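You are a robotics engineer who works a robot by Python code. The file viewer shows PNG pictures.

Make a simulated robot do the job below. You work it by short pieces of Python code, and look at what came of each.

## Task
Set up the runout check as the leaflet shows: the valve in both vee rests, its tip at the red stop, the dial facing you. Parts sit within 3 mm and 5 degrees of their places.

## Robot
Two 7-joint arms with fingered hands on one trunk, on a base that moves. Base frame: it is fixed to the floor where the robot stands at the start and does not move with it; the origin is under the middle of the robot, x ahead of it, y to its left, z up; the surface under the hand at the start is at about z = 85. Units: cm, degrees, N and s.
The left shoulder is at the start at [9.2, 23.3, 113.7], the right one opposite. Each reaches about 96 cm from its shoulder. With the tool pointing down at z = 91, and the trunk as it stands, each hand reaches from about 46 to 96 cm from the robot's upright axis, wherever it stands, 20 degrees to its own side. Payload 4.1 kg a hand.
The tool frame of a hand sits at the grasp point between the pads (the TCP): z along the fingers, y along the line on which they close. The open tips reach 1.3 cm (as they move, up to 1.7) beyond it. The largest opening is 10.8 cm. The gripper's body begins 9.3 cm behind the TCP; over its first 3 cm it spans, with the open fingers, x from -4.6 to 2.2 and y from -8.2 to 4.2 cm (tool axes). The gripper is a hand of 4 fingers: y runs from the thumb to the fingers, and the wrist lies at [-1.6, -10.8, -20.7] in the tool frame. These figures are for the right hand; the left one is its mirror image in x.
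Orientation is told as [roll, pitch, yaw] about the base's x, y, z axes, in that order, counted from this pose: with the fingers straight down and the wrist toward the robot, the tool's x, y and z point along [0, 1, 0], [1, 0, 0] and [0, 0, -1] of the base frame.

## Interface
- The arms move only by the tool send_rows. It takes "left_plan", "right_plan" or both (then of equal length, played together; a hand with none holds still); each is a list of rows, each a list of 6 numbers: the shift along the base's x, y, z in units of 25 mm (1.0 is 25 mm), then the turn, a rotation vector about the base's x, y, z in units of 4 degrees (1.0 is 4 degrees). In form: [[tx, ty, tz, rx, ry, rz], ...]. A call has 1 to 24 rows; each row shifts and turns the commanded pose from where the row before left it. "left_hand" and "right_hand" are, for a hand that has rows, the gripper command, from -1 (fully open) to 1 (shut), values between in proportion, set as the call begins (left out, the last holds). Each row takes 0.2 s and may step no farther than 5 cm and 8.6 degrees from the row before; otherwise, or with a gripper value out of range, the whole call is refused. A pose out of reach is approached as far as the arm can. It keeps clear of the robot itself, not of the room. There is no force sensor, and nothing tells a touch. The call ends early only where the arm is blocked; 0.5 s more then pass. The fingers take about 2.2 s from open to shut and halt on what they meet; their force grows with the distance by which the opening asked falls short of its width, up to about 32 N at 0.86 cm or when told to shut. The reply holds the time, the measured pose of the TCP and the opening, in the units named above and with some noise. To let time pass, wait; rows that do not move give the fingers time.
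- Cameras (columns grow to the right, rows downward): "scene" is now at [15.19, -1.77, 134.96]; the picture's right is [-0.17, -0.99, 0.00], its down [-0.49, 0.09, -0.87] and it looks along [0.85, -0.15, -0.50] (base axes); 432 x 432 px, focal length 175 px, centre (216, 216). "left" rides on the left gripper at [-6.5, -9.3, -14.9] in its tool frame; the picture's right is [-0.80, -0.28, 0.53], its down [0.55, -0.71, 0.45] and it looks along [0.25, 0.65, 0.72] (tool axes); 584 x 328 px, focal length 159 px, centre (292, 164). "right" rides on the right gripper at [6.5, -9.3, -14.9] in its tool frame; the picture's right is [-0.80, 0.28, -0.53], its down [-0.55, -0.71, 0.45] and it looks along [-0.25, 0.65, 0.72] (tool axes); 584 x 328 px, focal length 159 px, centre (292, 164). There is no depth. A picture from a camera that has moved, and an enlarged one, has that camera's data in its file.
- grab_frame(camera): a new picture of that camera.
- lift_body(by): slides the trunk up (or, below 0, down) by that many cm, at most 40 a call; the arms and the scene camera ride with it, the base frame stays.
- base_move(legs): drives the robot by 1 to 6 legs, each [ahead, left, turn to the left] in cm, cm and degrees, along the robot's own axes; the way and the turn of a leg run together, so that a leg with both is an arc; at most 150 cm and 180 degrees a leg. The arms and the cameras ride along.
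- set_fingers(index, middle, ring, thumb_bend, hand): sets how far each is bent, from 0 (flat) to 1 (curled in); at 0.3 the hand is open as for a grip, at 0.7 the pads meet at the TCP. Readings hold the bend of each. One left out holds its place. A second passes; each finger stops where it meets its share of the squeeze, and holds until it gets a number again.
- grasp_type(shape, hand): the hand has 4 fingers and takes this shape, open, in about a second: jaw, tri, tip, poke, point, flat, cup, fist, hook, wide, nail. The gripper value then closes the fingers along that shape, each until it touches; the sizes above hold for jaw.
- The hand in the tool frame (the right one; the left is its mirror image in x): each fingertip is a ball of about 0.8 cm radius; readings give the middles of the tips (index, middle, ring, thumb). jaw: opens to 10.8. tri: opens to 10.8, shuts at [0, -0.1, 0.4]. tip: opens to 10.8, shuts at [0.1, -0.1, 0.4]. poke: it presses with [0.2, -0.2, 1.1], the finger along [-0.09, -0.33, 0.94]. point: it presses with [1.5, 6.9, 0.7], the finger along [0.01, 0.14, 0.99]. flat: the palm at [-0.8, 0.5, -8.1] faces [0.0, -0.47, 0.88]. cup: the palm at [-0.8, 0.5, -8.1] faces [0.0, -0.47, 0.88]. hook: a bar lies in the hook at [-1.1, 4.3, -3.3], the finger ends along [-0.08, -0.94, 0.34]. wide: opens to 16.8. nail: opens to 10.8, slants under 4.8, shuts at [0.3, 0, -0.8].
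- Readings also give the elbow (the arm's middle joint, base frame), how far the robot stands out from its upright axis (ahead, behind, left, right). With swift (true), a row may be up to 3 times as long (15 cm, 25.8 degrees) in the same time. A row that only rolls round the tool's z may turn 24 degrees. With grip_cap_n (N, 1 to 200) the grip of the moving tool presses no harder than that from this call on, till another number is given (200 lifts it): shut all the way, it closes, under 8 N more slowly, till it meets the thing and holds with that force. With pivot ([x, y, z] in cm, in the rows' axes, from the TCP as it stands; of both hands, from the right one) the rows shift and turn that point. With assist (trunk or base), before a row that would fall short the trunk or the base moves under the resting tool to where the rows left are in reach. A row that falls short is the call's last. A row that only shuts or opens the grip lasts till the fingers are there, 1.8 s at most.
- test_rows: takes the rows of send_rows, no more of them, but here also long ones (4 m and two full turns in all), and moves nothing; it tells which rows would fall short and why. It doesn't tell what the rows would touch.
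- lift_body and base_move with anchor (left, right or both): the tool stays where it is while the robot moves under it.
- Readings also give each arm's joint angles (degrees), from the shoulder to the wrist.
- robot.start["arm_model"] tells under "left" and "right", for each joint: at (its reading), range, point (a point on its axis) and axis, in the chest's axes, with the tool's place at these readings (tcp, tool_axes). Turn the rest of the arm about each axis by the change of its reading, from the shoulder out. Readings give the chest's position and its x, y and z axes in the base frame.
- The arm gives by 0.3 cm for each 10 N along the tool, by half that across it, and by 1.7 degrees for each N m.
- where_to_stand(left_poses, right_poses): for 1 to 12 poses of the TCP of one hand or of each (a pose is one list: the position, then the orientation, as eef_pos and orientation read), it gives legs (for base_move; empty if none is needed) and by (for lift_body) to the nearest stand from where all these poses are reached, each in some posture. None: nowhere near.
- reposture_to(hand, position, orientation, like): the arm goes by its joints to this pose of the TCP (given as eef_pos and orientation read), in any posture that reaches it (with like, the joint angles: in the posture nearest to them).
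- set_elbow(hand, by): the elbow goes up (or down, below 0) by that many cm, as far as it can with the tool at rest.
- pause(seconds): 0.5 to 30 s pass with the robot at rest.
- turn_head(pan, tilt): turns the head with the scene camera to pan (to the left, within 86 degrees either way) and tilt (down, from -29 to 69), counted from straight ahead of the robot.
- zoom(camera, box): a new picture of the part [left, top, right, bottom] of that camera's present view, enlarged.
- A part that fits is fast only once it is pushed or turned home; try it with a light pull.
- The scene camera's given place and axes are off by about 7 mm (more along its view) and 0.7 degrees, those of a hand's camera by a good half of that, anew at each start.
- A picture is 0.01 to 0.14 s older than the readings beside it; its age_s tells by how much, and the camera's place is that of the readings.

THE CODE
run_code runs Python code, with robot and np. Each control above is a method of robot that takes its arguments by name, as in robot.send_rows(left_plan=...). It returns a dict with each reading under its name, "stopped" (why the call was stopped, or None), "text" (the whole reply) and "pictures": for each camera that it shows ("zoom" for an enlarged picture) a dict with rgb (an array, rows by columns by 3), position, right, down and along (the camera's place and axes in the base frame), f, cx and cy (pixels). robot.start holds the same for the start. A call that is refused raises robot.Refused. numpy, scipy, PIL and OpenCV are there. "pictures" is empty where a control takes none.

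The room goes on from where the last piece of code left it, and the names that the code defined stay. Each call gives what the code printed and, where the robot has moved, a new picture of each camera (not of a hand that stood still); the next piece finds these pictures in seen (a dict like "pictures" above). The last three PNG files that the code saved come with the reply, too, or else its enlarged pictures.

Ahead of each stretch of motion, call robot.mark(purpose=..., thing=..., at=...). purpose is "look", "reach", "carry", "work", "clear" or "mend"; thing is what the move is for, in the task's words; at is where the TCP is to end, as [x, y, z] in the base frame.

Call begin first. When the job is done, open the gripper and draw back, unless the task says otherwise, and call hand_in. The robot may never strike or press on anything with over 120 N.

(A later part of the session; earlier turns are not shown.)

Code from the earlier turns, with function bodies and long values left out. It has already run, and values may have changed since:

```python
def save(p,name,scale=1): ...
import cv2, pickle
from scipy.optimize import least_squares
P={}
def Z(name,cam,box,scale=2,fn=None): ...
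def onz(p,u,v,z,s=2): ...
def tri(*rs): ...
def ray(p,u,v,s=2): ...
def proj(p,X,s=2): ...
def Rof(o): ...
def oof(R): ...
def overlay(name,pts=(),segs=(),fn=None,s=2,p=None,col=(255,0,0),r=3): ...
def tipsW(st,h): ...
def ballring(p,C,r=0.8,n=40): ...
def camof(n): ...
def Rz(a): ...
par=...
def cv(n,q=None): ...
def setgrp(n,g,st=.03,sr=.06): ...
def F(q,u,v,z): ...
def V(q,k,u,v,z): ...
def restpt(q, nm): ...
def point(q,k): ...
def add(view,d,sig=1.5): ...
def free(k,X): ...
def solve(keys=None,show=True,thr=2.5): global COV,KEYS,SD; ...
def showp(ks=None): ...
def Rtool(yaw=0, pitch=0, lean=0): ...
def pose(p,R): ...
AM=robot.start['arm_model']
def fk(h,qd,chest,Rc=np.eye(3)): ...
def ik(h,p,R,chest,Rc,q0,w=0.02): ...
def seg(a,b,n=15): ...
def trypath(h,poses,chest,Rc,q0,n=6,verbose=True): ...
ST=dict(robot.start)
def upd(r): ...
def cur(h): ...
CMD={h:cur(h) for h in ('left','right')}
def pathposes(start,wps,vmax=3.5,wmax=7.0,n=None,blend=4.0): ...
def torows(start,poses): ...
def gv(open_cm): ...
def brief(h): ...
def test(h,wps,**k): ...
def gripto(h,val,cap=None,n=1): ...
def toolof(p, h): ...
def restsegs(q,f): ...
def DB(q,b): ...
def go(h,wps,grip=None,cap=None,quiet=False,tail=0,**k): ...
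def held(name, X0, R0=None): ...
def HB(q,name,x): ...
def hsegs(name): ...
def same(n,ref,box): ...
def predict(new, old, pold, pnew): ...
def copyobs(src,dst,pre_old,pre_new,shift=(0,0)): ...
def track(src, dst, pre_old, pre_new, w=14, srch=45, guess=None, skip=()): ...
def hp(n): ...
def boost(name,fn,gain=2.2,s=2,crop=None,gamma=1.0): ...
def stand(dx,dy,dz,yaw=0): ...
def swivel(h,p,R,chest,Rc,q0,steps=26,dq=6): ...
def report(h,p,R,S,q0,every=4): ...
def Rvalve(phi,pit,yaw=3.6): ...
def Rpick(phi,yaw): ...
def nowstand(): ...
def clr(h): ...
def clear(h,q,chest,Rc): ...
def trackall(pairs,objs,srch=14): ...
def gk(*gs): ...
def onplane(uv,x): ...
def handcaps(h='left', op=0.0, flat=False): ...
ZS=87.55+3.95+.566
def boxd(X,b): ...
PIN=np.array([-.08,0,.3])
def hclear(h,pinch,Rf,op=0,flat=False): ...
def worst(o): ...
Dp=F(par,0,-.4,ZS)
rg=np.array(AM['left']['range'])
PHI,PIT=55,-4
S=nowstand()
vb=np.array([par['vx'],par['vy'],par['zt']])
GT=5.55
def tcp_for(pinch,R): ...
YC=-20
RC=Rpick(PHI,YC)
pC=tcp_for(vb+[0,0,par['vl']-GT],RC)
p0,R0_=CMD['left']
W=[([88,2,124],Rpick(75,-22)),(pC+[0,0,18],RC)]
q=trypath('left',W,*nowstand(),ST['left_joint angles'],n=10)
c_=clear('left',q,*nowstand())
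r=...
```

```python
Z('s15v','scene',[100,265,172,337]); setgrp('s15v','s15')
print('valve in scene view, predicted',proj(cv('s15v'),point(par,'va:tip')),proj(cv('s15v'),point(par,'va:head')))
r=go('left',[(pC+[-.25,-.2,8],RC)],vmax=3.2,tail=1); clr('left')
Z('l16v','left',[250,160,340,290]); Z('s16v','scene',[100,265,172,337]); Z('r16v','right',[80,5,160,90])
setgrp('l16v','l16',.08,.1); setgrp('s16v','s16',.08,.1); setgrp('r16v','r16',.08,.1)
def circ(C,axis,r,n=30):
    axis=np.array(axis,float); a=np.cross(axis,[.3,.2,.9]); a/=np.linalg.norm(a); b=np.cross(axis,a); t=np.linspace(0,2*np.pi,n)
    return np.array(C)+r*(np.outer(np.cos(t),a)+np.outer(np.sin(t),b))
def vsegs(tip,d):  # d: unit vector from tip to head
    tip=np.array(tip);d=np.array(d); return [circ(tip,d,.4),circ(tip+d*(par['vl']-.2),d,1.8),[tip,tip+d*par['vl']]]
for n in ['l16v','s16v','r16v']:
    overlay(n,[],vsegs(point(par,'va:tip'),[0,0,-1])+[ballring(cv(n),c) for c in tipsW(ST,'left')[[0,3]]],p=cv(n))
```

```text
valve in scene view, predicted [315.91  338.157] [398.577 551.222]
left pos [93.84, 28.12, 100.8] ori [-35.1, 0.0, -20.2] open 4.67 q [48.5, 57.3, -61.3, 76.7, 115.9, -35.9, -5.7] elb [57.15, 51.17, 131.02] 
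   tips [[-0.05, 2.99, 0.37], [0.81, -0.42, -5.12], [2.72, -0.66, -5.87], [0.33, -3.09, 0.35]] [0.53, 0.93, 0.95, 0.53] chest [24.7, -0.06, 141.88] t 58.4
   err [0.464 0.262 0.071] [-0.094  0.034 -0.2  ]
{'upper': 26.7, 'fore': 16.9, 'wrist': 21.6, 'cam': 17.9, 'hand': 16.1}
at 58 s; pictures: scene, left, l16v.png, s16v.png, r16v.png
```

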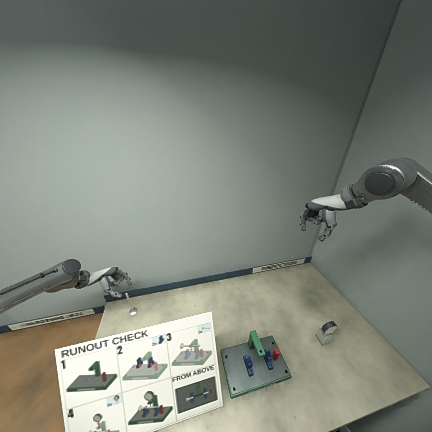

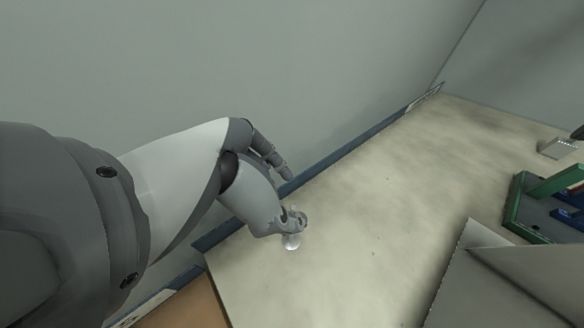

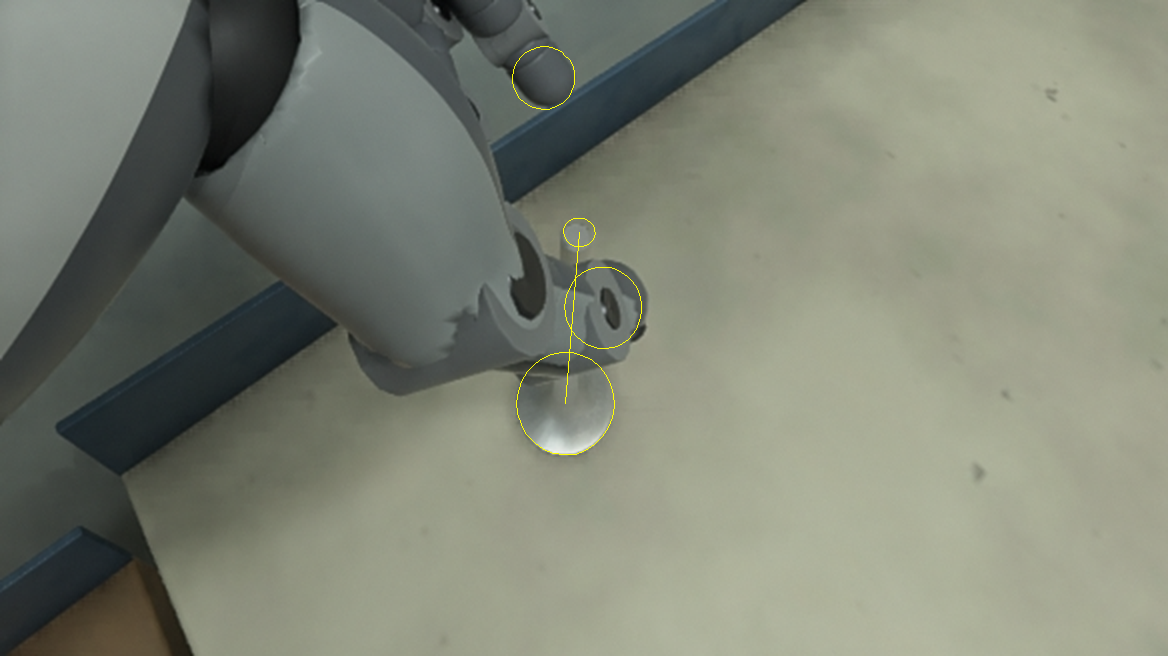

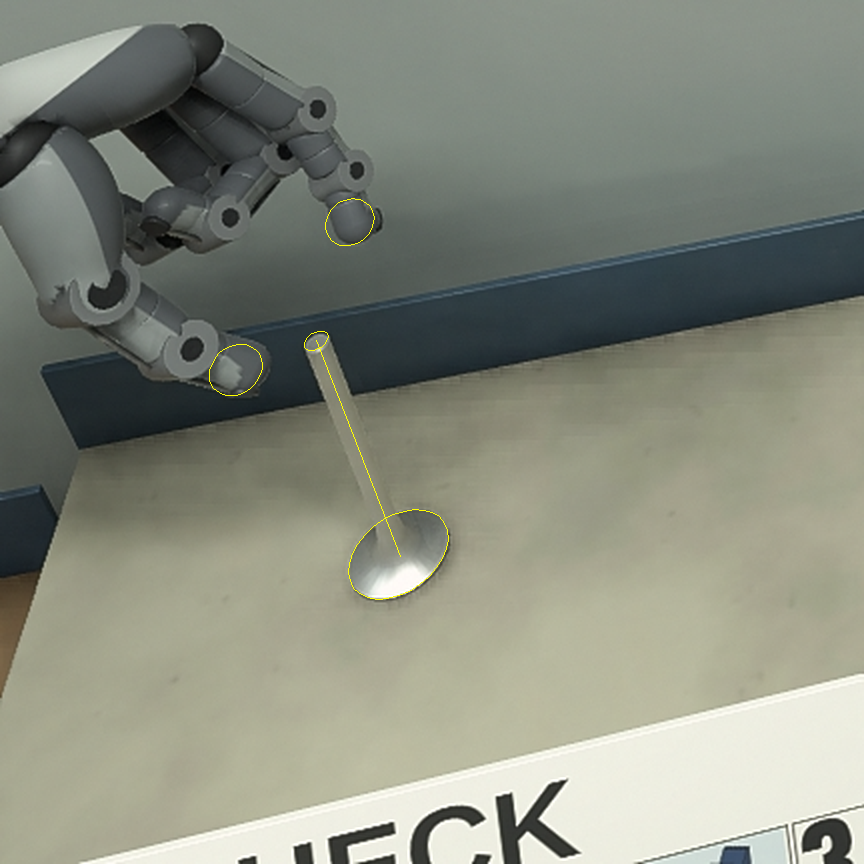

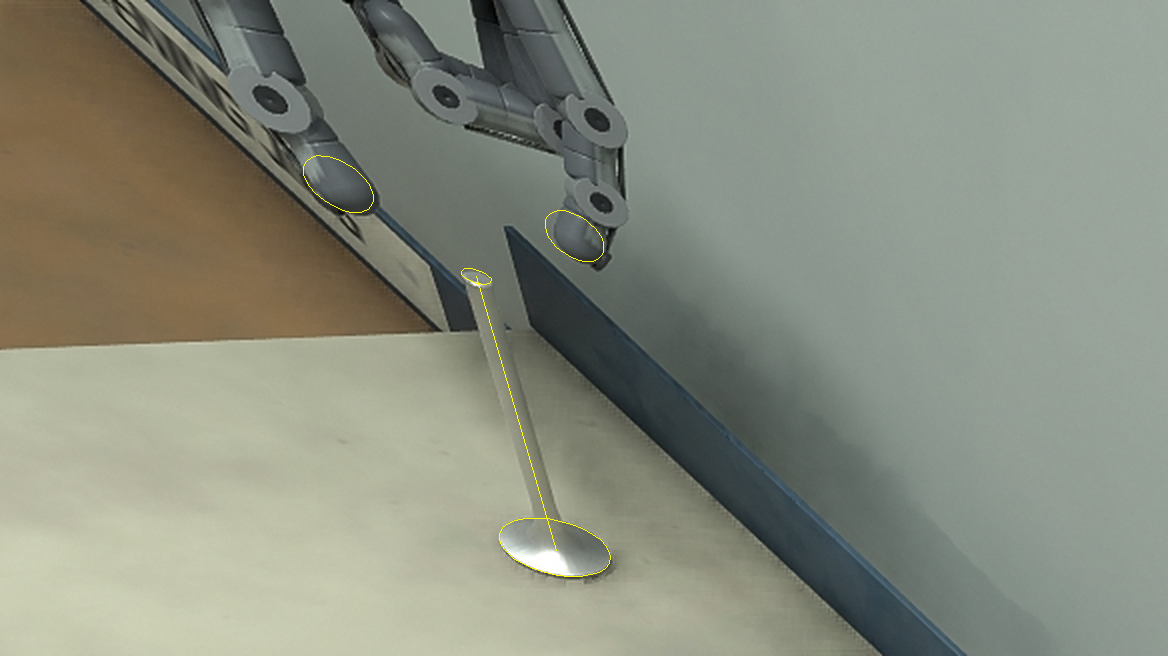

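```python
add('l16v',{'va:tip':(577,235),'va:head':(565,403)},2); add('s16v',{'va:tip':(317,340),'va:head':(399,555)},2); add('r16v',{'va:tip':(479,279),'va:head':(555,547)},2)
solve(); showp(['vx','vy','vl','zt'])
vb=np.array([par['vx'],par['vy'],par['zt']])
PINC=np.array([-.09,-.08,.34])
pC=vb+[0,0,par['vl']-GT]-RC@PINC
off=cur('left')[0]-CMD['left'][0]; off2=toolof(P['l16v'],'left')[0]-CMD['left'][0]; print(off,off2)
r=go('left',[(pC-np.array([.33,.22,.1]),RC)],vmax=2,tail=1,grip=gv(2.4)); clr('left')
Z('l17v','left',[262,165,332,265]); Z('s17v','scene',[105,275,160,330]); Z('r17v','right',[85,25,155,90])
setgrp('l17v','l17',.08,.1); setgrp('s17v','s17',.08,.1); setgrp('r17v','r17',.08,.1)
for n in ['l17v','s17v','r17v']:
    overlay(n,[],vsegs(point(par,'va:tip'),[0,0,-1])+[ballring(cv(n),c) for c in tipsW(ST,'left')[[0,3]]],p=cv(n))
for pt,Rt in (cur('left'),toolof(P['l17v'],'left')):
    x=Rt.T@(vb+[0,0,par['vl']-GT]-pt); print('stem in tool',x,'n',x@[-np.sin(np.radians(PHI)),0,np.cos(np.radians(PHI))])
```

```text
rms 0.5788237355173292
  big l12b h12:s+- [3.063 6.383]
vx=93.53(0.07) vy=27.86(0.07) vl=12.94(0.05) zt=85.11(0.08)
[0.464 0.262 0.071] [ 0.406  0.101 -0.11 ]
left pos [93.66, 27.94, 92.6] ori [-35.2, 0.1, -20.0] open 2.53 q [44.3, 48.3, -57.4, 63.2, 118.1, -38.2, -17.7] elb [57.82, 47.23, 125.34] 
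   tips [[-0.01, 1.92, 0.38], [0.96, -0.47, -5.0], [2.69, -0.77, -5.89], [0.09, -2.03, 0.18]] [0.61, 0.93, 0.95, 0.61] chest [24.73, -0.11, 141.82] t 60.0
   err [ 0.291  0.071 -0.034] [-0.154  0.162  0.   ]
{'upper': 20.7, 'fore': 12.0, 'wrist': 20.3, 'cam': 16.5, 'hand': 14.9}
stem in tool [-0.041 -0.094  0.142] n 0.11524353700637639
stem in tool [ 0.07  -0.096  0.217] n 0.06720606389854229
at 60 s; pictures: scene, left, l17v.png, s17v.png, r17v.png
```

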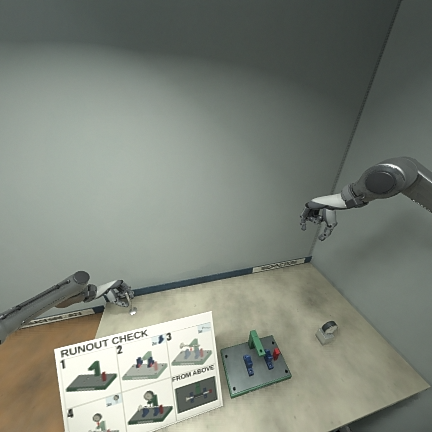

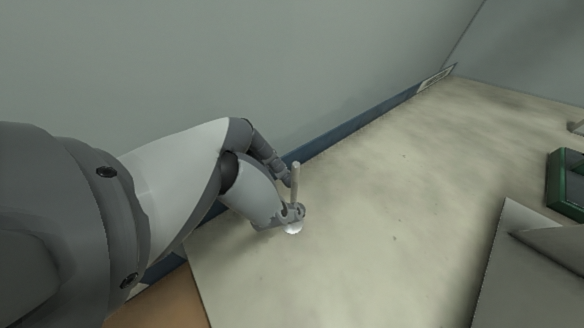

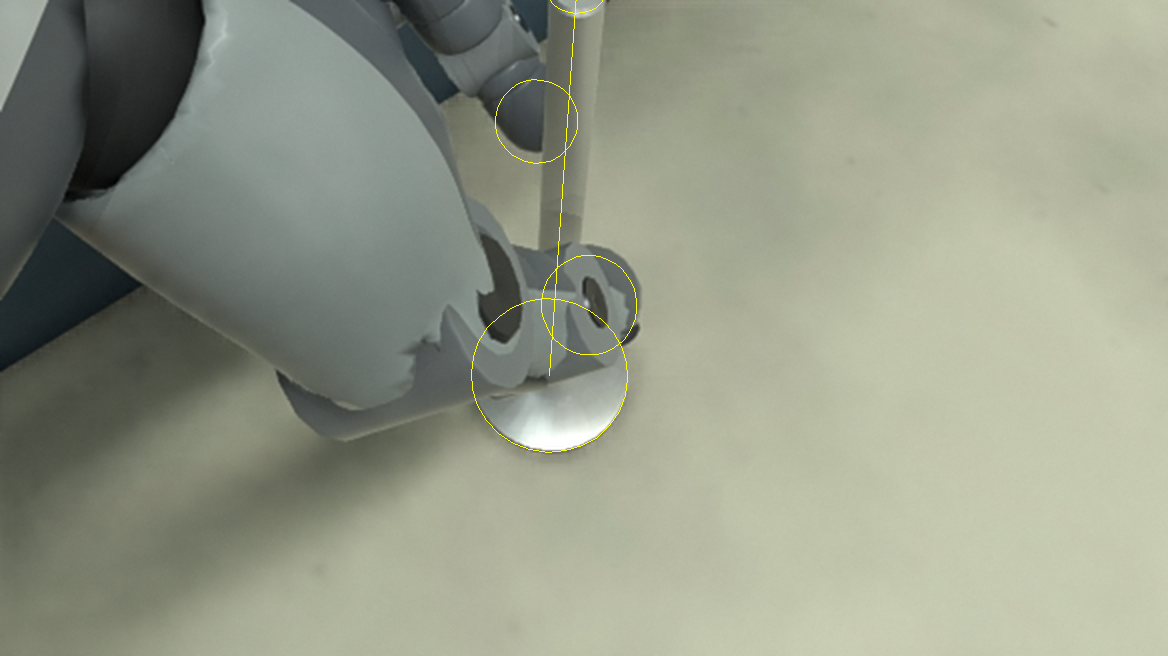

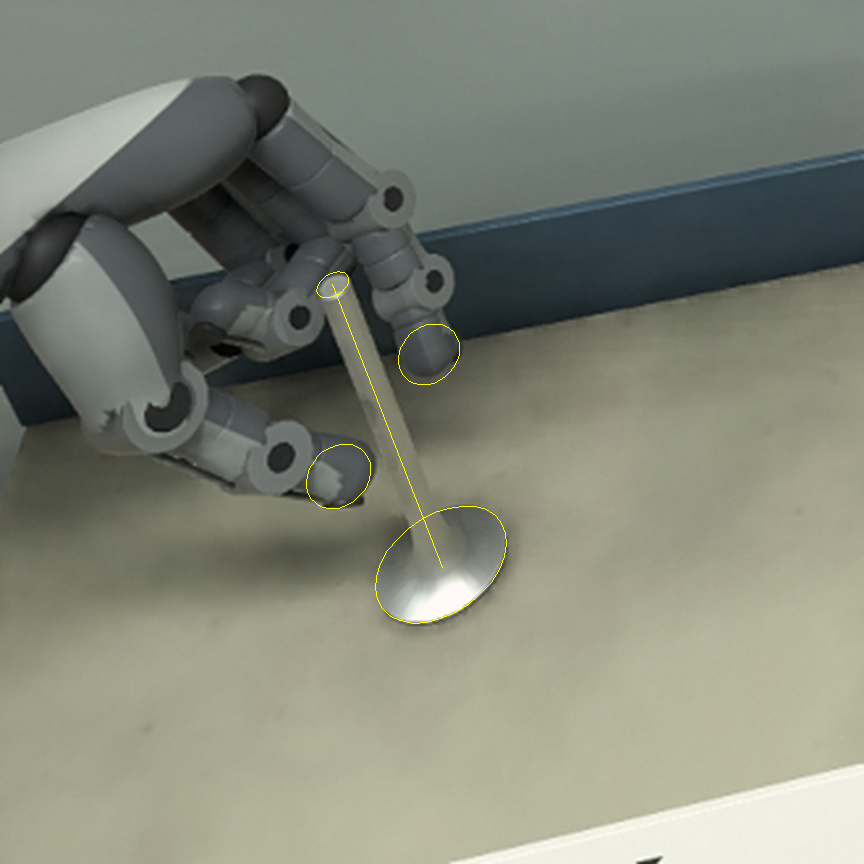

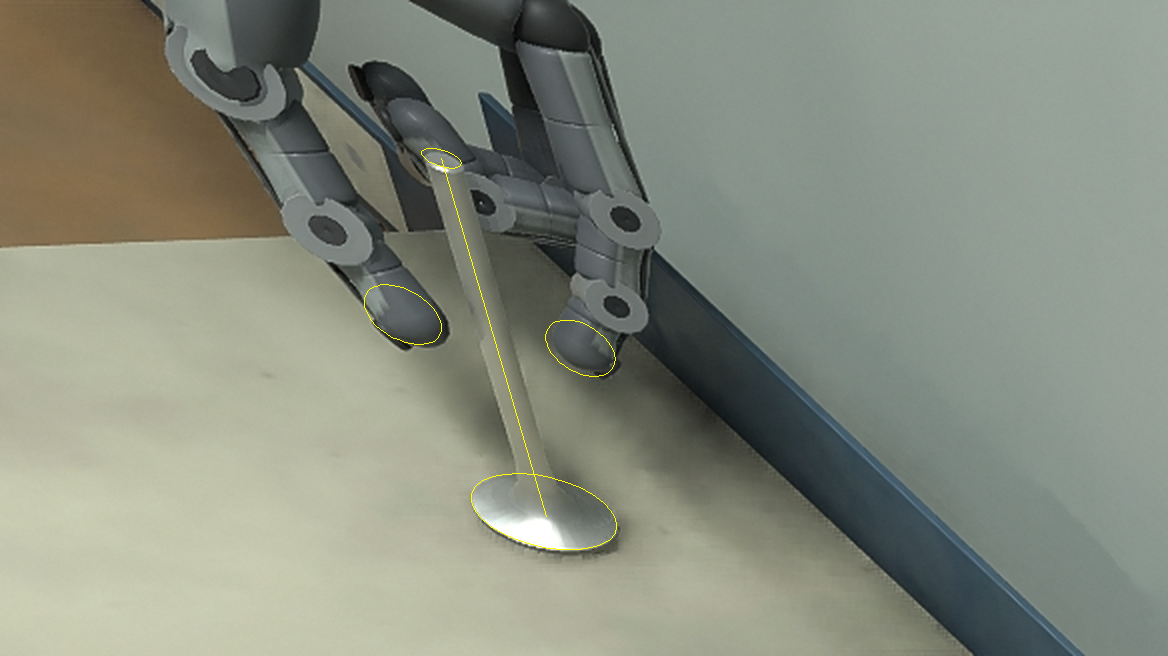

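```python
nT=np.array([-np.sin(np.radians(PHI)),0,np.cos(np.radians(PHI))])
p0,R0_=CMD['left']
r=go('left',[(p0-RC@nT*.15+[0,0,-.03],R0_)],n=1,quiet=True,grip=gv(1.5),tail=1); brief('left')
r=gripto('left',1)
Z('l18v','left',[250,145,340,255]); Z('s18v','scene',[105,275,160,330]); Z('r18v','right',[85,25,155,90])
setgrp('l18v','l18',.08,.1); setgrp('s18v','s18',.08,.1); setgrp('r18v','r18',.08,.1)
for n in ['l18v','s18v','r18v']:
    overlay(n,[],vsegs(point(par,'va:tip'),[0,0,-1]),p=cv(n))
for pt,Rt in (cur('left'),toolof(P['l18v'],'left')):
    x=Rt.T@(vb+[0,0,par['vl']-GT]-pt); print('stem in tool',x,'n',x@nT)
print(np.array(ST['left_fingertips'])@nT)
```

```text
left pos [93.78, 28.14, 92.74] ori [-35.1, 0.1, -20.1] open 1.8 q [44.3, 48.3, -57.2, 62.9, 118.1, -38.5, -18.0] elb [57.82, 47.23, 125.34] 
   tips [[-0.11, 1.32, 0.31], [0.98, -0.43, -5.18], [2.65, -0.79, -6.02], [-0.01, -1.38, 0.2]] [0.66, 0.93, 0.95, 0.63] chest [24.72, -0.11, 141.82] t 60.9
left pos [93.58, 28.15, 92.72] ori [-35.1, 0.1, -20.1] open 1.11 q [44.3, 48.4, -57.2, 63.1, 118.1, -38.4, -17.9] elb [57.47, 47.34, 125.24] 
   tips [[-0.27, 0.81, 0.15], [0.89, -0.41, -5.62], [2.68, -0.73, -6.58], [-0.03, -0.89, 0.09]] [0.71, 0.97, 0.99, 0.66] chest [24.71, -0.1, 141.82] t 61.8
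stem in tool [-0.111  0.054  0.338] n 0.2850781100399179
stem in tool [-0.252 -0.066  0.385] n 0.4267645154692704
[ 0.307 -3.953 -5.969  0.076]
at 62 s; pictures: scene, left, l18v.png, s18v.png, r18v.png
```

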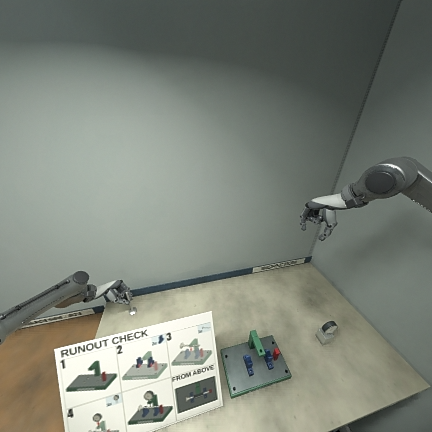

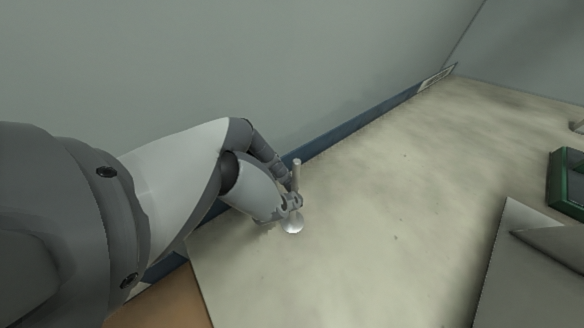

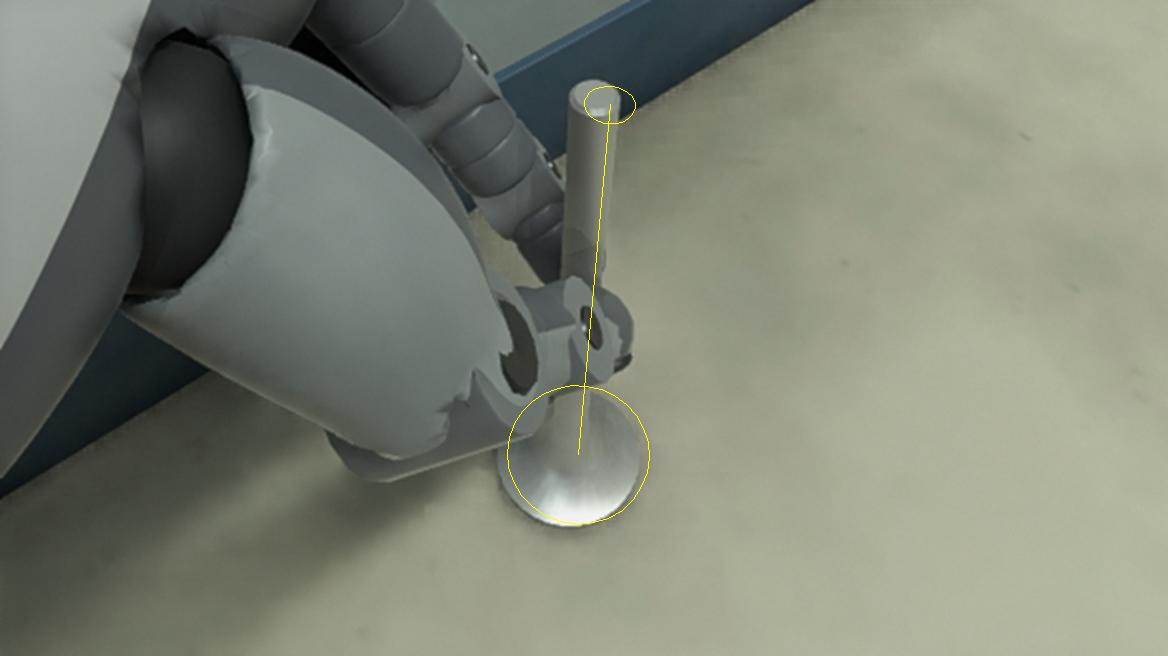

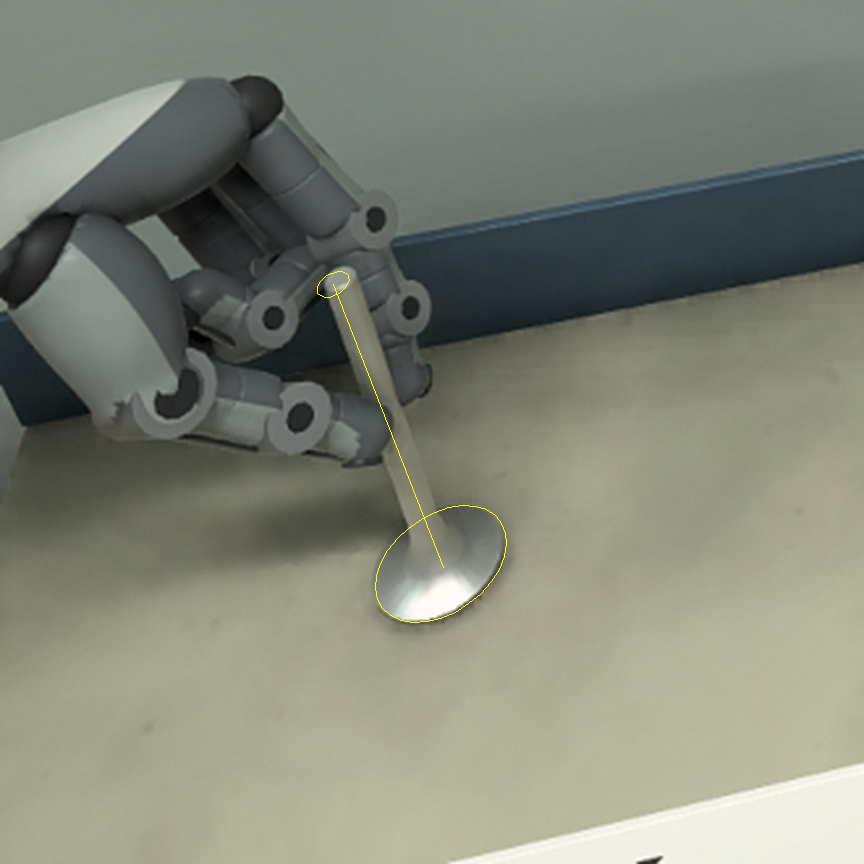

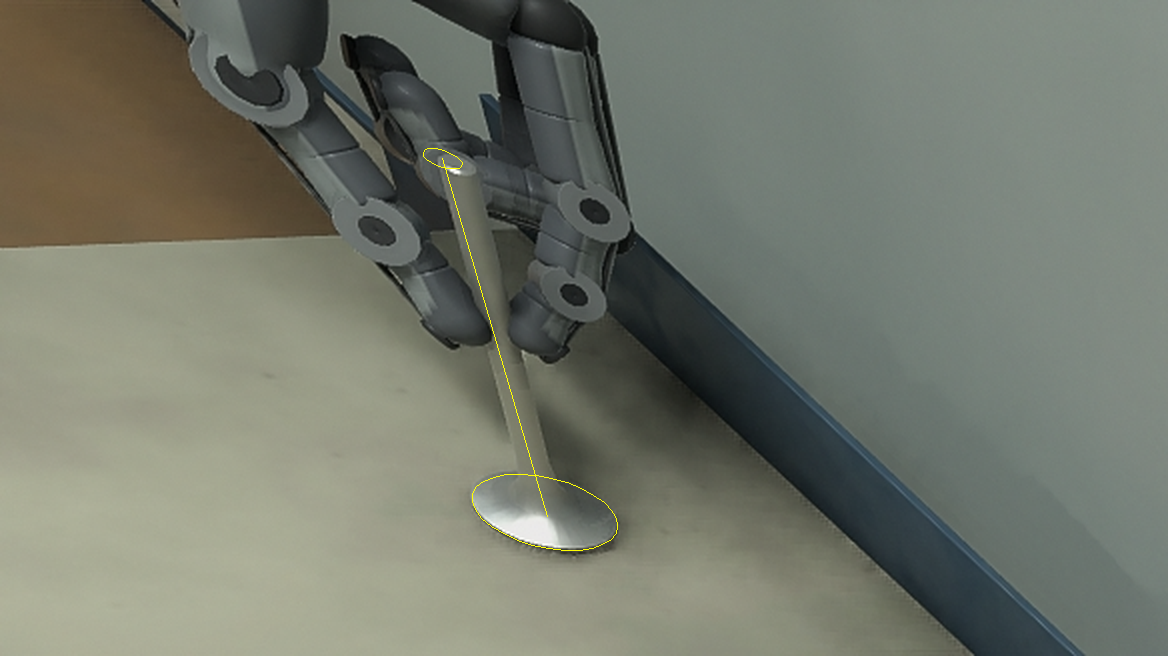

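```python
fy=par['fyaw']
RD=Rvalve(PHI,PIT,fy)
p0,R0_=CMD['left']
Wc=[(p0+[0,0,20],R0_),([86,20,126],Rz(0)@Rvalve(5,0,0)),([72,9,126],Rz(20)@RD)]
S=nowstand()
q=trypath('left',Wc,*S,ST['left_joint angles'],n=10)
r=test('left',Wc,vmax=3,wmax=5,blend=4)
Dp=F(par,0,-.45,ZS)
for S_ in [(15,-5,20,-20),(15,-6,18,-22),(12,-7,20,-18),(17,-5,20,-25)]:
    S2=stand(*S_); print(S_, 'right elbow y',(np.array([S_[0],S_[1],0])+Rz(S_[3])@[18.3,-61,0]).round(1))
    trypath('left',[(Dp+[-6,0,10],RD),(Dp+[-5,0,1],RD),(Dp,RD)],*S2,q)
```

```text
[ 93.42   28.01  112.604] err 0.0/0.0 [ 57.  67. -63.  89. 115. -38.   7.] elb [ 56.  54. 138.] wr [ 88.  44. 129.] {'upper': 22.3, 'fore': 13.3, 'wrist': 20.7, 'cam': 16.9, 'hand': 15.3}
[ 86.  20. 126.] err 0.0/0.0 [ 77.  66. -74. 129.  54. -82.  82.] elb [ 60.  51. 147.] wr [ 75.  20. 147.] {'upper': 35.7, 'fore': 25.5, 'wrist': 25.9, 'cam': 24.4, 'hand': 16.9}
[ 72.   9. 126.] err 0.0/0.0 [ 114.   22. -104.  116.  103. -113.  110.] elb [ 68.  19. 159.] wr [ 69. -10. 140.] {'upper': 36.6, 'fore': 28.4, 'wrist': 20.5, 'cam': 18.4, 'hand': 11.7}
24 every row is in reach
left fingertips at the last pose, as now bent (base frame): [[72.9, 9.4, 125.7], [73.7, 5.2, 130.1], [73.5, 5.4, 132.1], [71.3, 8.7, 126.0]]
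(15, -5, 20, -20) right elbow y [ 11.3 -68.6   0. ]
[ 57.859 -21.856 102.066] err 0.0/0.0 [ 103.    0. -108.   96.   99. -111.  114.] elb [ 59. -13. 137.] wr [ 49. -38. 116.] {'upper': 28.8, 'fore': 28.0, 'wrist': 17.9, 'cam': 30.3, 'hand': 7.0}
[ 58.859 -21.856  93.066] err 0.0/0.0 [  94.   -6. -116.   86.   92. -107.  112.] elb [ 58. -14. 130.] wr [ 50. -38. 107.] {'upper': 23.7, 'fore': 23.5, 'wrist': 21.3, 'cam': 33.3, 'hand': 11.8}
[ 63.859 -21.856  92.066] err 0.0/0.0 [  93.   -4. -119.   80.   89. -104.  105.] elb [ 59. -13. 129.] wr [ 55. -38. 106.] {'upper': 22.2, 'fore': 21.7, 'wrist': 21.0, 'cam': 32.1, 'hand': 11.9}
(15, -6, 18, -22) right elbow y [  9.1 -69.4   0. ]
[ 57.859 -21.856 102.066] err 0.0/0.0 [ 105.    5. -107.  101.  101. -111.  116.] elb [ 60. -14. 137.] wr [ 49. -38. 116.] {'upper': 28.6, 'fore': 27.8, 'wrist': 19.3, 'cam': 31.8, 'hand': 8.4}
[ 58.859 -21.856  93.066] err 0.0/0.0 [  96.   -1. -115.   93.   94. -107.  115.] elb [ 60. -15. 130.] wr [ 50. -38. 107.] {'upper': 23.3, 'fore': 23.1, 'wrist': 21.3, 'cam': 33.3, 'hand': 11.8}
[ 63.859 -21.856  92.066] err 0.0/0.0 [  95.    1. -118.   87.   90. -104.  108.] elb [ 61. -14. 129.] wr [ 55. -38. 106.] {'upper': 21.8, 'fore': 21.3, 'wrist': 21.0, 'cam': 32.1, 'hand': 11.9}
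(12, -7, 20, -18) right elbow y [ 10.6 -70.7   0. ]
[ 57.859 -21.856 102.066] err 0.0/0.0 [ 103.    2. -110.   96.   95. -110.  110.] elb [ 57. -13. 137.] wr [ 49. -38. 116.] {'upper': 29.6, 'fore': 28.7, 'wrist': 19.1, 'cam': 31.6, 'hand': 8.7}
[ 58.859 -21.856  93.066] err 0.0/0.0 [  94.   -4. -117.   86.   89. -106.  109.] elb [ 56. -14. 130.] wr [ 50. -38. 107.] {'upper': 24.7, 'fore': 24.4, 'wrist': 21.3, 'cam': 33.3, 'hand': 11.8}
[ 63.859 -21.856  92.066] err 0.0/0.0 [  92.   -3. -120.   79.   86. -103.  101.] elb [ 57. -13. 129.] wr [ 55. -38. 106.] {'upper': 23.3, 'fore': 22.6, 'wrist': 21.0, 'cam': 32.1, 'hand': 11.9}
(17, -5, 20, -25) right elbow y [  7.8 -68.    0. ]
[ 57.859 -21.856 102.066] err 0.0/0.0 [ 103.    4. -108.  102.  103. -110.  120.] elb [ 62. -15. 138.] wr [ 49. -38. 116.] {'upper': 28.8, 'fore': 28.1, 'wrist': 20.6, 'cam': 32.8, 'hand': 9.5}
[ 58.859 -21.856  93.066] err 0.0/0.0 [  94.   -1. -116.   92.   96. -106.  118.] elb [ 61. -16. 131.] wr [ 50. -38. 107.] {'upper': 23.5, 'fore': 23.3, 'wrist': 21.3, 'cam': 33.3, 'hand': 11.8}
[ 63.859 -21.856  92.066] err 0.0/0.0 [  93.    1. -119.   87.   92. -104.  111.] elb [ 62. -15. 130.] wr [ 55. -38. 106.] {'upper': 22.0, 'fore': 21.5, 'wrist': 21.0, 'cam': 32.1, 'hand': 11.9}
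at 62 s; pictures: scene
```

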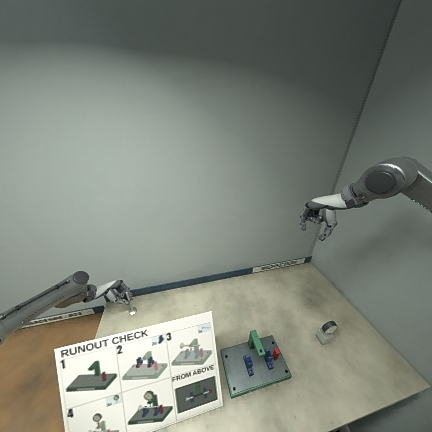

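```python
robot.mark(purpose='carry',thing='valve',at=[float(a) for a in tcp_for(Dp,RD)])
Z('l18w','left',[235,130,355,270]); setgrp('l18w','l18')
p0,R0_=CMD['left']
W=[(p0+[0,0,8],R0_),([91,24,116],Rvalve(5,0,-12))]
q=trypath('left',W,*nowstand(),ST['left_joint angles'],n=10)
r=go('left',W,vmax=2.6,wmax=4.5,blend=3,tail=1); clr('left')
Z('l19w','left',[235,130,355,270]); setgrp('l19w','l19',.08,.1)
```

```text
[ 93.42   28.01  100.604] err 0.0/0.0 [ 49.  57. -62.  77. 116. -36.  -6.] elb [ 57.  51. 131.] wr [ 88.  44. 117.] {'upper': 21.4, 'fore': 12.6, 'wrist': 20.5, 'cam': 16.7, 'hand': 15.1}
[ 91.  24. 116.] err 0.0/0.0 [ 63.  65. -73. 116.  45. -63.  63.] elb [ 59.  52. 140.] wr [ 80.  26. 137.] {'upper': 28.9, 'fore': 17.6, 'wrist': 20.9, 'cam': 17.8, 'hand': 15.2}
left pos [91.28, 24.09, 116.06] ori [4.7, 0.1, -12.1] open 1.05 q [69.8, 67.0, -81.9, 116.3, 44.8, -58.0, 66.9] elb [58.72, 52.13, 142.99] 
   tips [[-0.27, 0.81, 0.15], [0.91, -0.21, -6.27], [2.75, -0.5, -7.07], [-0.03, -0.89, 0.09]] [0.71, 1.0, 1.0, 0.66] chest [24.71, -0.1, 142.2] t 65.3
   err [0.28 0.09 0.06] [-0.273  0.16  -0.1  ]
{'upper': 36.1, 'fore': 27.5, 'wrist': 25.0, 'cam': 21.7, 'hand': 15.7}
at 65 s; pictures: scene, left, l18w.png, l19w.png
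```

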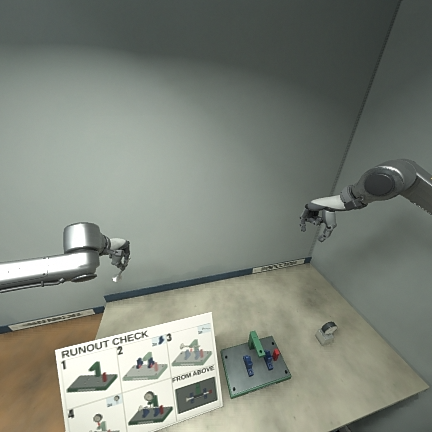

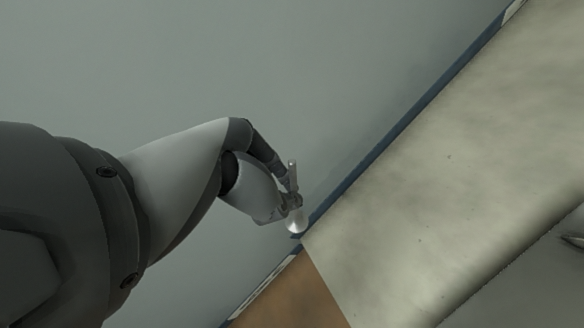

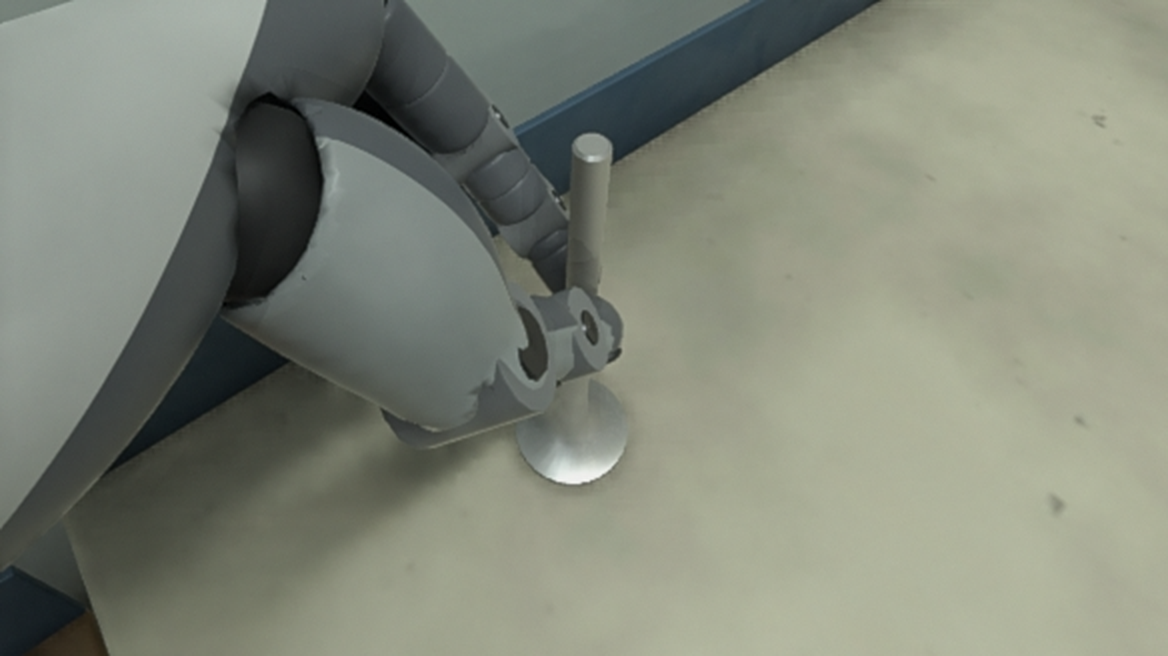

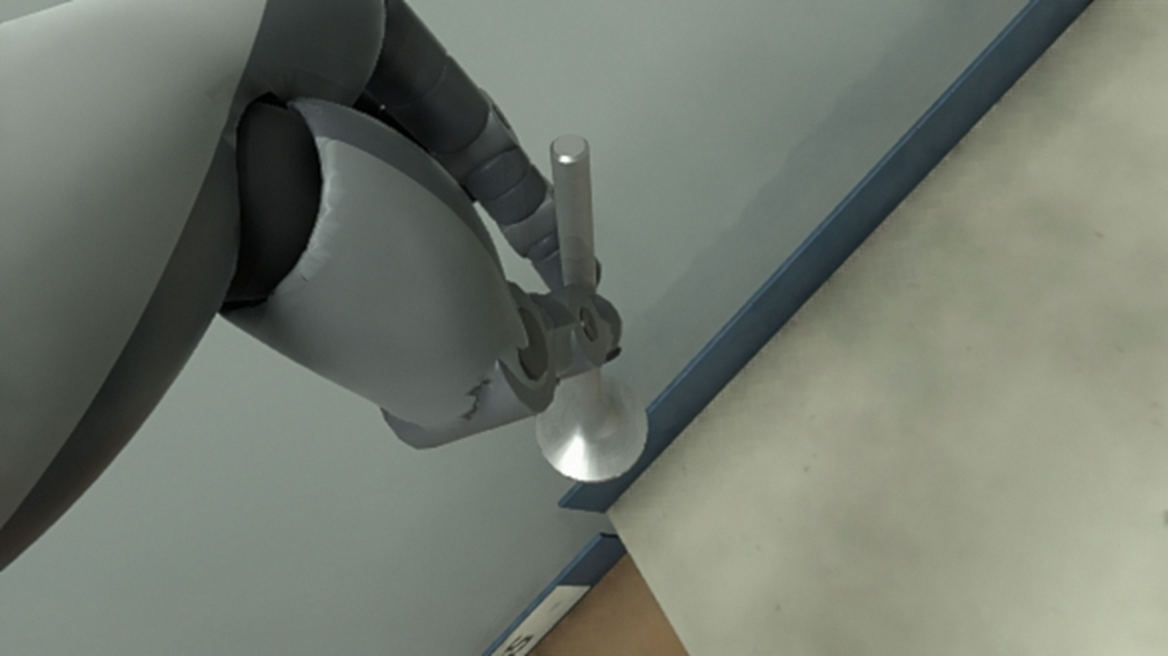

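```python
def valve_in_tool(view,tip,head,h='left'):
    c=cv(view); pt,Rt=toolof(P[view],h)
    (o,d1),(_,d2)=ray(c,*tip),ray(c,*head); o=Rt.T@(o-pt); d1=Rt.T@d1; d2=Rt.T@d2; Lh=par['vl']-.2
    def f(x):
        a=o+d1*x[0]; b=o+d2*x[1]; u=(b-a)/np.linalg.norm(b-a); m=a+u*GT
        return [(np.linalg.norm(b-a)-Lh)*10,(m-PV)@(u)*3]
    s=least_squares(f,[14,23]); a=o+d1*s.x[0]; b=o+d2*s.x[1]; u=(b-a)/np.linalg.norm(b-a)
    print(view,'tip',a,'dir',u,'phi %.1f'%np.degrees(np.arctan2(u[2],u[0])),'out of plane %.1f'%np.degrees(np.arcsin(u[1])),'pinch',a+u*GT)
    return a,u
PV=np.array([-.15,-.0,.25])
valve_in_tool('l18w',(592,148),(572,428)); valve_in_tool('l19w',(570,149),(592,425))
import time
for i in range(3):
    time.sleep(1.0); z=robot.zoom(camera='left',box=[235,130,355,270]); P[f'c{i}']=z['pictures']['zoom']
    a=np.asarray(P[f'c{i}']['rgb']).astype(np.float32); b=np.asarray(P['l19w']['rgb']).astype(np.float32)
    print(i,cv2.phaseCorrelate(b[55:115,265:305].mean(2),a[55:115,265:305].mean(2)))
```

```text
l18w tip [-3.282  0.07  -4.332] dir [ 0.576 -0.015  0.817] phi 54.8 out of plane -0.8 pinch [-0.084 -0.011  0.203]
l19w tip [-2.924  0.174 -4.554] dir [ 0.505 -0.029  0.862] phi 59.6 out of plane -1.7 pinch [-0.118  0.011  0.232]
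0 ((0.04514543013769057, -0.053854281564042594), 1.0184220107396444)
1 ((0.040585912908024824, -0.01745639209226013), 1.0207000249624252)
2 ((-0.017330892558693023, -0.07245834422950637), 1.008855833609899)
at 65 s; pictures: 159_zoom.png, 160_zoom.png, 161_zoom.png
```

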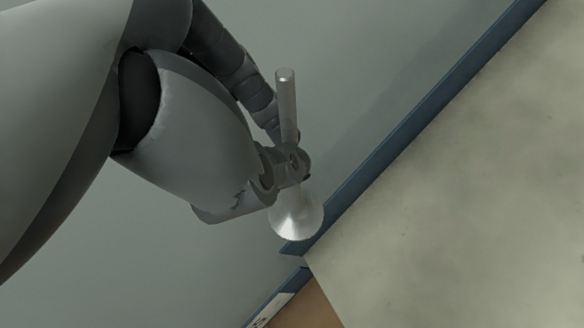

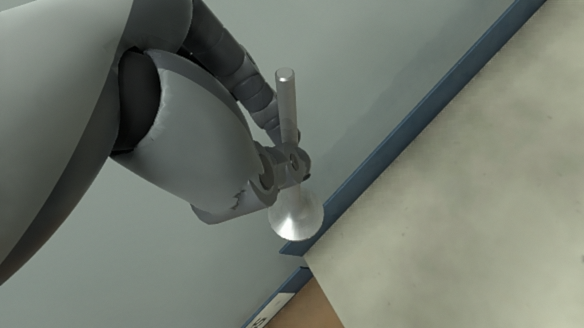

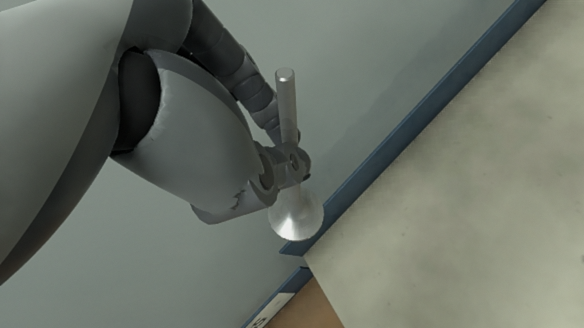

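```python
W=[([85,19,123],Rvalve(30,0,3))]
q=trypath('left',W,*nowstand(),ST['left_joint angles'],n=10)
r=go('left',W,vmax=2.2,wmax=4,tail=1); clr('left')
Z('l20w','left',[235,130,355,270]); setgrp('l20w','l20',.08,.1)
```

```text
[ 85.  19. 123.] err 0.0/0.0 [  84.   51.  -87.  125.   49. -104.   84.] elb [ 67.  42. 147.] wr [ 75.   9. 142.] {'upper': 35.3, 'fore': 28.0, 'wrist': 24.5, 'cam': 21.8, 'hand': 14.8}
left pos [85.14, 19.02, 123.13] ori [30.1, 0.2, 2.8] open 1.07 q [85.1, 52.1, -87.4, 125.8, 49.9, -103.9, 83.6] elb [66.18, 43.02, 147.07] 
   tips [[-0.27, 0.81, 0.15], [0.91, -0.21, -6.27], [2.75, -0.5, -7.07], [-0.03, -0.89, 0.09]] [0.71, 1.0, 1.0, 0.66] chest [24.74, -0.16, 142.12] t 68.5
   err [0.14 0.02 0.13] [ 0.09   0.205 -0.2  ]
{'upper': 35.8, 'fore': 30.7, 'wrist': 24.8, 'cam': 22.2, 'hand': 14.9}
at 69 s; pictures: scene, left, l20w.png
```

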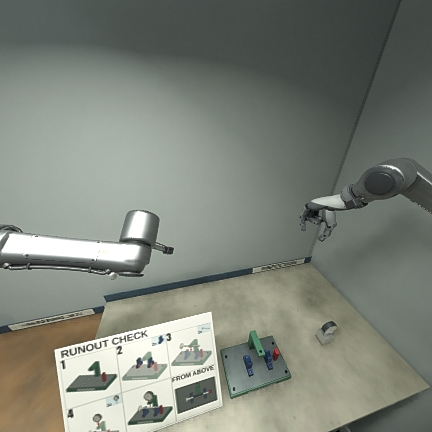

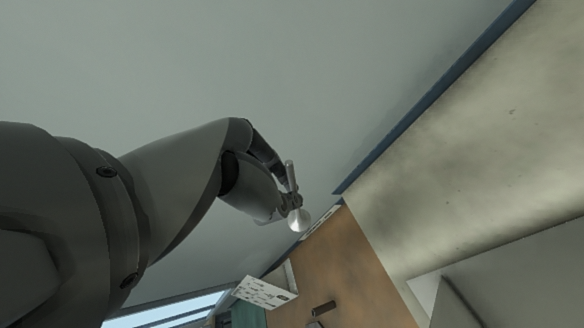

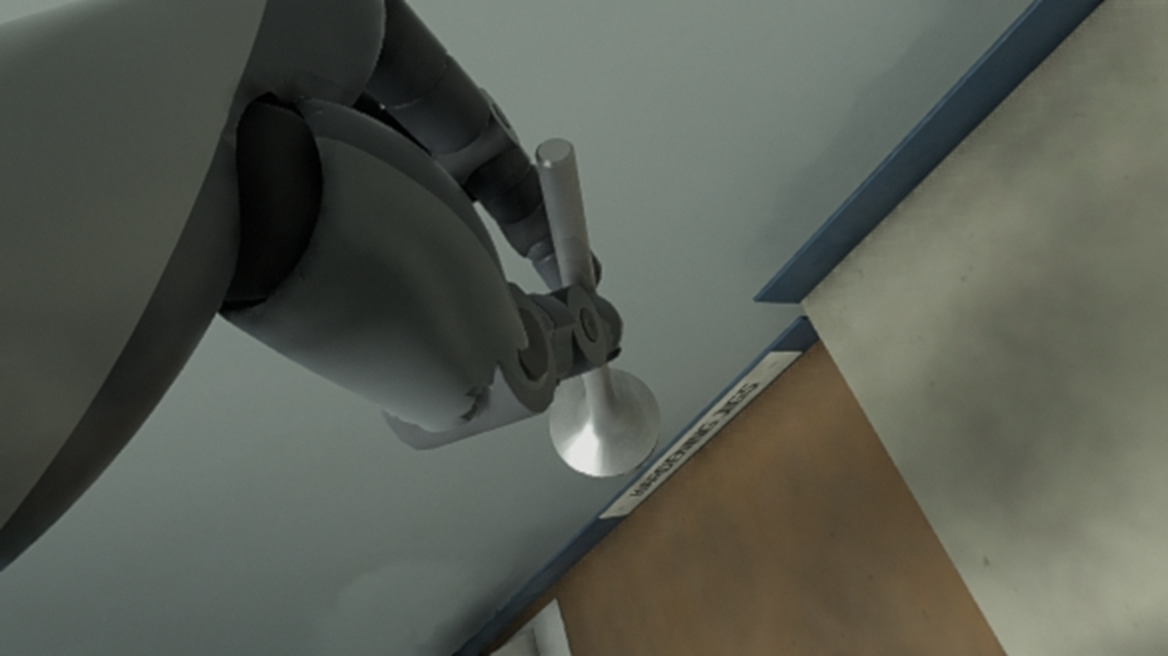

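```python
a,u=valve_in_tool('l20w',(555,152),(604,422))
for phi in (62,65,68,72):
    Rf=Rvalve(phi,0,0)
    for v in (-.6,-.3,0,.3):
        print(phi,v,worst(hclear('left',[0,v,ZS],Rf)),worst(hclear('left',[-1,v,ZS+.95],Rf)))
```

```text
l20w tip [-2.657  0.2   -4.698] dir [ 0.457 -0.033  0.889] phi 62.8 out of plane -1.9 pinch [-0.118  0.015  0.234]
62 -0.6 (0.16, 'towR', 't') (0.68, 'arm', 'i')
62 -0.3 (0.27, 'towR', 't') (0.59, 'arm', 'i')
62 0 (0.43, 'towR', 't') (0.55, 'arm', 'i')
62 0.3 (0.28, 'arm', 'r') (0.5, 'arm', 'm')
65 -0.6 (0.08, 'towR', 't') (0.62, 'towR', 'i')
65 -0.3 (0.18, 'towR', 't') (0.65, 'arm', 'i')
65 0 (0.34, 'towR', 't') (0.61, 'arm', 'i')
65 0.3 (0.51, 'arm', 'r') (0.61, 'arm', 'i')
68 -0.6 (0.01, 'towR', 't') (0.52, 'towR', 'i')
68 -0.3 (0.11, 'towR', 't') (0.61, 'towR', 'i')
68 0 (0.26, 'towR', 't') (0.67, 'arm', 'i')
68 0.3 (0.46, 'towR', 't') (0.67, 'arm', 'i')
72 -0.6 (-0.07, 'towR', 't') (0.38, 'towR', 'i')
72 -0.3 (0.02, 'towR', 't') (0.45, 'towR', 'i')
72 0 (0.17, 'towR', 't') (0.54, 'towR', 'i')
72 0.3 (0.37, 'towR', 't') (0.63, 'towR', 'i')
at 69 s; pictures: none, as the robot has not moved
```

```python
rg=np.array(AM['left']['range'])
def bestq(p,R,S,q0=[100,0,-125,85,100,-95,105]):
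    L=swivel('left',p,R,*S,q0,steps=12,dq=7)
    if not L: return -9,None
    m=[np.minimum(q-rg[:,0],rg[:,1]-q).min() for q in L]; i=int(np.argmax(m)); return m[i],L[i]
res=[]
for dx in (10,16):
  for dy in (-5,-9):
    for dz in (12,20):
      for yw in (-22,-32):
        S2=stand(dx,dy,dz,yw); ms=[]
        for p,R in [(Dp+[-5,0,9],Rvalve(66,-4,fy)),(Dp+[0,0,1],Rvalve(66,-4,fy))]:
            m,q=bestq(p,R,S2); ms.append(round(m))
        B=lambda x:(np.array([dx,dy,0])+Rz(yw)@x)[1]
        print((dx,dy,dz,yw),ms,None if q is None else np.round(q).astype(int),'right elbow/hand y %.0f %.0f'%(B([18.3,-61,0]),B([54.5,-40.3,0])))
```

```text
(10, -5, 12, -22) [17, 14] [ 106   -6 -130   76  104 -101   89] right elbow/hand y -68 -63
(10, -5, 12, -32) [18, 14] [ 106    5 -133   88  107  -98   96] right elbow/hand y -66 -68
(10, -5, 20, -22) [13, 12] [  93  -10 -131   65   96 -103   88] right elbow/hand y -68 -63
(10, -5, 20, -32) [16, 15] [  94    2 -132   79  100 -100   97] right elbow/hand y -66 -68
(10, -9, 12, -22) [18, 17] [ 108   -2 -130   86  103  -98   94] right elbow/hand y -72 -67
(10, -9, 12, -32) [18, 16] [ 105   11 -131   97  103  -99  102] right elbow/hand y -70 -72
(10, -9, 20, -22) [17, 15] [  96   -5 -132   77   97 -100   94] right elbow/hand y -72 -67
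(10, -9, 20, -32) [16, 14] [  93    8 -130   88   96 -101  103] right elbow/hand y -70 -72
(16, -5, 12, -22) [14, 13] [ 111  -10 -129   83  111  -99   95] right elbow/hand y -68 -63
(16, -5, 12, -32) [20, 16] [ 108    2 -129   94  111  -99  103] right elbow/hand y -66 -68
(16, -5, 20, -22) [11, 11] [  96  -11 -128   73  100 -104   97] right elbow/hand y -68 -63
(16, -5, 20, -32) [18, 14] [  96   -1 -130   85  104 -101  105] right elbow/hand y -66 -68
(16, -9, 12, -22) [18, 17] [ 113   -6 -129   93  111  -95  100] right elbow/hand y -72 -67
(16, -9, 12, -32) [21, 17] [ 110    5 -130  102  111  -95  108] right elbow/hand y -70 -72
(16, -9, 20, -22) [15, 14] [ 100   -9 -132   84  104  -98  102] right elbow/hand y -72 -67
(16, -9, 20, -32) [20, 16] [  97    3 -131   94  104  -98  110] right elbow/hand y -70 -72
at 69 s; pictures: none, as the robot has not moved
```

```python
robot.mark(purpose='carry',thing='valve',at=[float(a) for a in tcp_for(Dp,RD)])
r=upd(robot.base_move(legs=[[-9,-7.5,-30]])); print(r['robot x, y, heading'],r['stands out']); brief('left'); brief('right')
if not r.get('stopped'):
    r=upd(robot.lift_body(by=-14)); brief('left'); clr('left')
for h in CMD: CMD[h]=cur(h)
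Z('l21w','left',[235,130,355,270]); setgrp('l21w','l21',.08,.1)
```

```text
[13.41, -4.5, -29.9] [66.0, 28.9, 49.9, 68.3]
left pos [76.11, -18.96, 123.01] ori [30.0, 0.2, -27.4] open 1.07 q [85.0, 52.1, -87.4, 125.8, 49.8, -103.8, 83.6] elb [71.87, 11.23, 147.08] 
   tips [[-0.27, 0.81, 0.15], [0.91, -0.21, -6.27], [2.75, -0.5, -7.07], [-0.03, -0.89, 0.09]] [0.71, 1.0, 1.0, 0.66] chest [14.0, -5.25, 141.97] t 71.0
right pos [40.87, -67.21, 131.86] ori [-0.1, -0.2, -13.3] open 4.86 q [26.6, 81.0, -0.9, 105.2, -95.5, 78.4, -172.2] elb [-0.52, -66.67, 139.29] 
   tips [[0.0, 3.08, 0.34], [-0.87, -0.43, -5.07], [-2.69, -0.79, -6.01], [-0.32, -3.13, 0.13]] [0.53, 0.93, 0.95, 0.5] chest [14.0, -5.25, 141.97] t 71.0
left pos [76.08, -18.87, 109.21] ori [30.0, 0.1, -27.4] open 1.06 q [85.2, 52.2, -87.4, 125.9, 50.0, -103.9, 83.6] elb [71.92, 11.13, 132.99] 
   tips [[-0.27, 0.81, 0.15], [0.91, -0.21, -6.27], [2.75, -0.5, -7.07], [-0.03, -0.89, 0.09]] [0.71, 1.0, 1.0, 0.66] chest [14.06, -5.15, 127.86] t 73.3
{'upper': 21.0, 'fore': 19.1, 'wrist': 16.2, 'cam': 23.2, 'hand': 7.1}
at 73 s; pictures: scene, right, left, l21w.png
```

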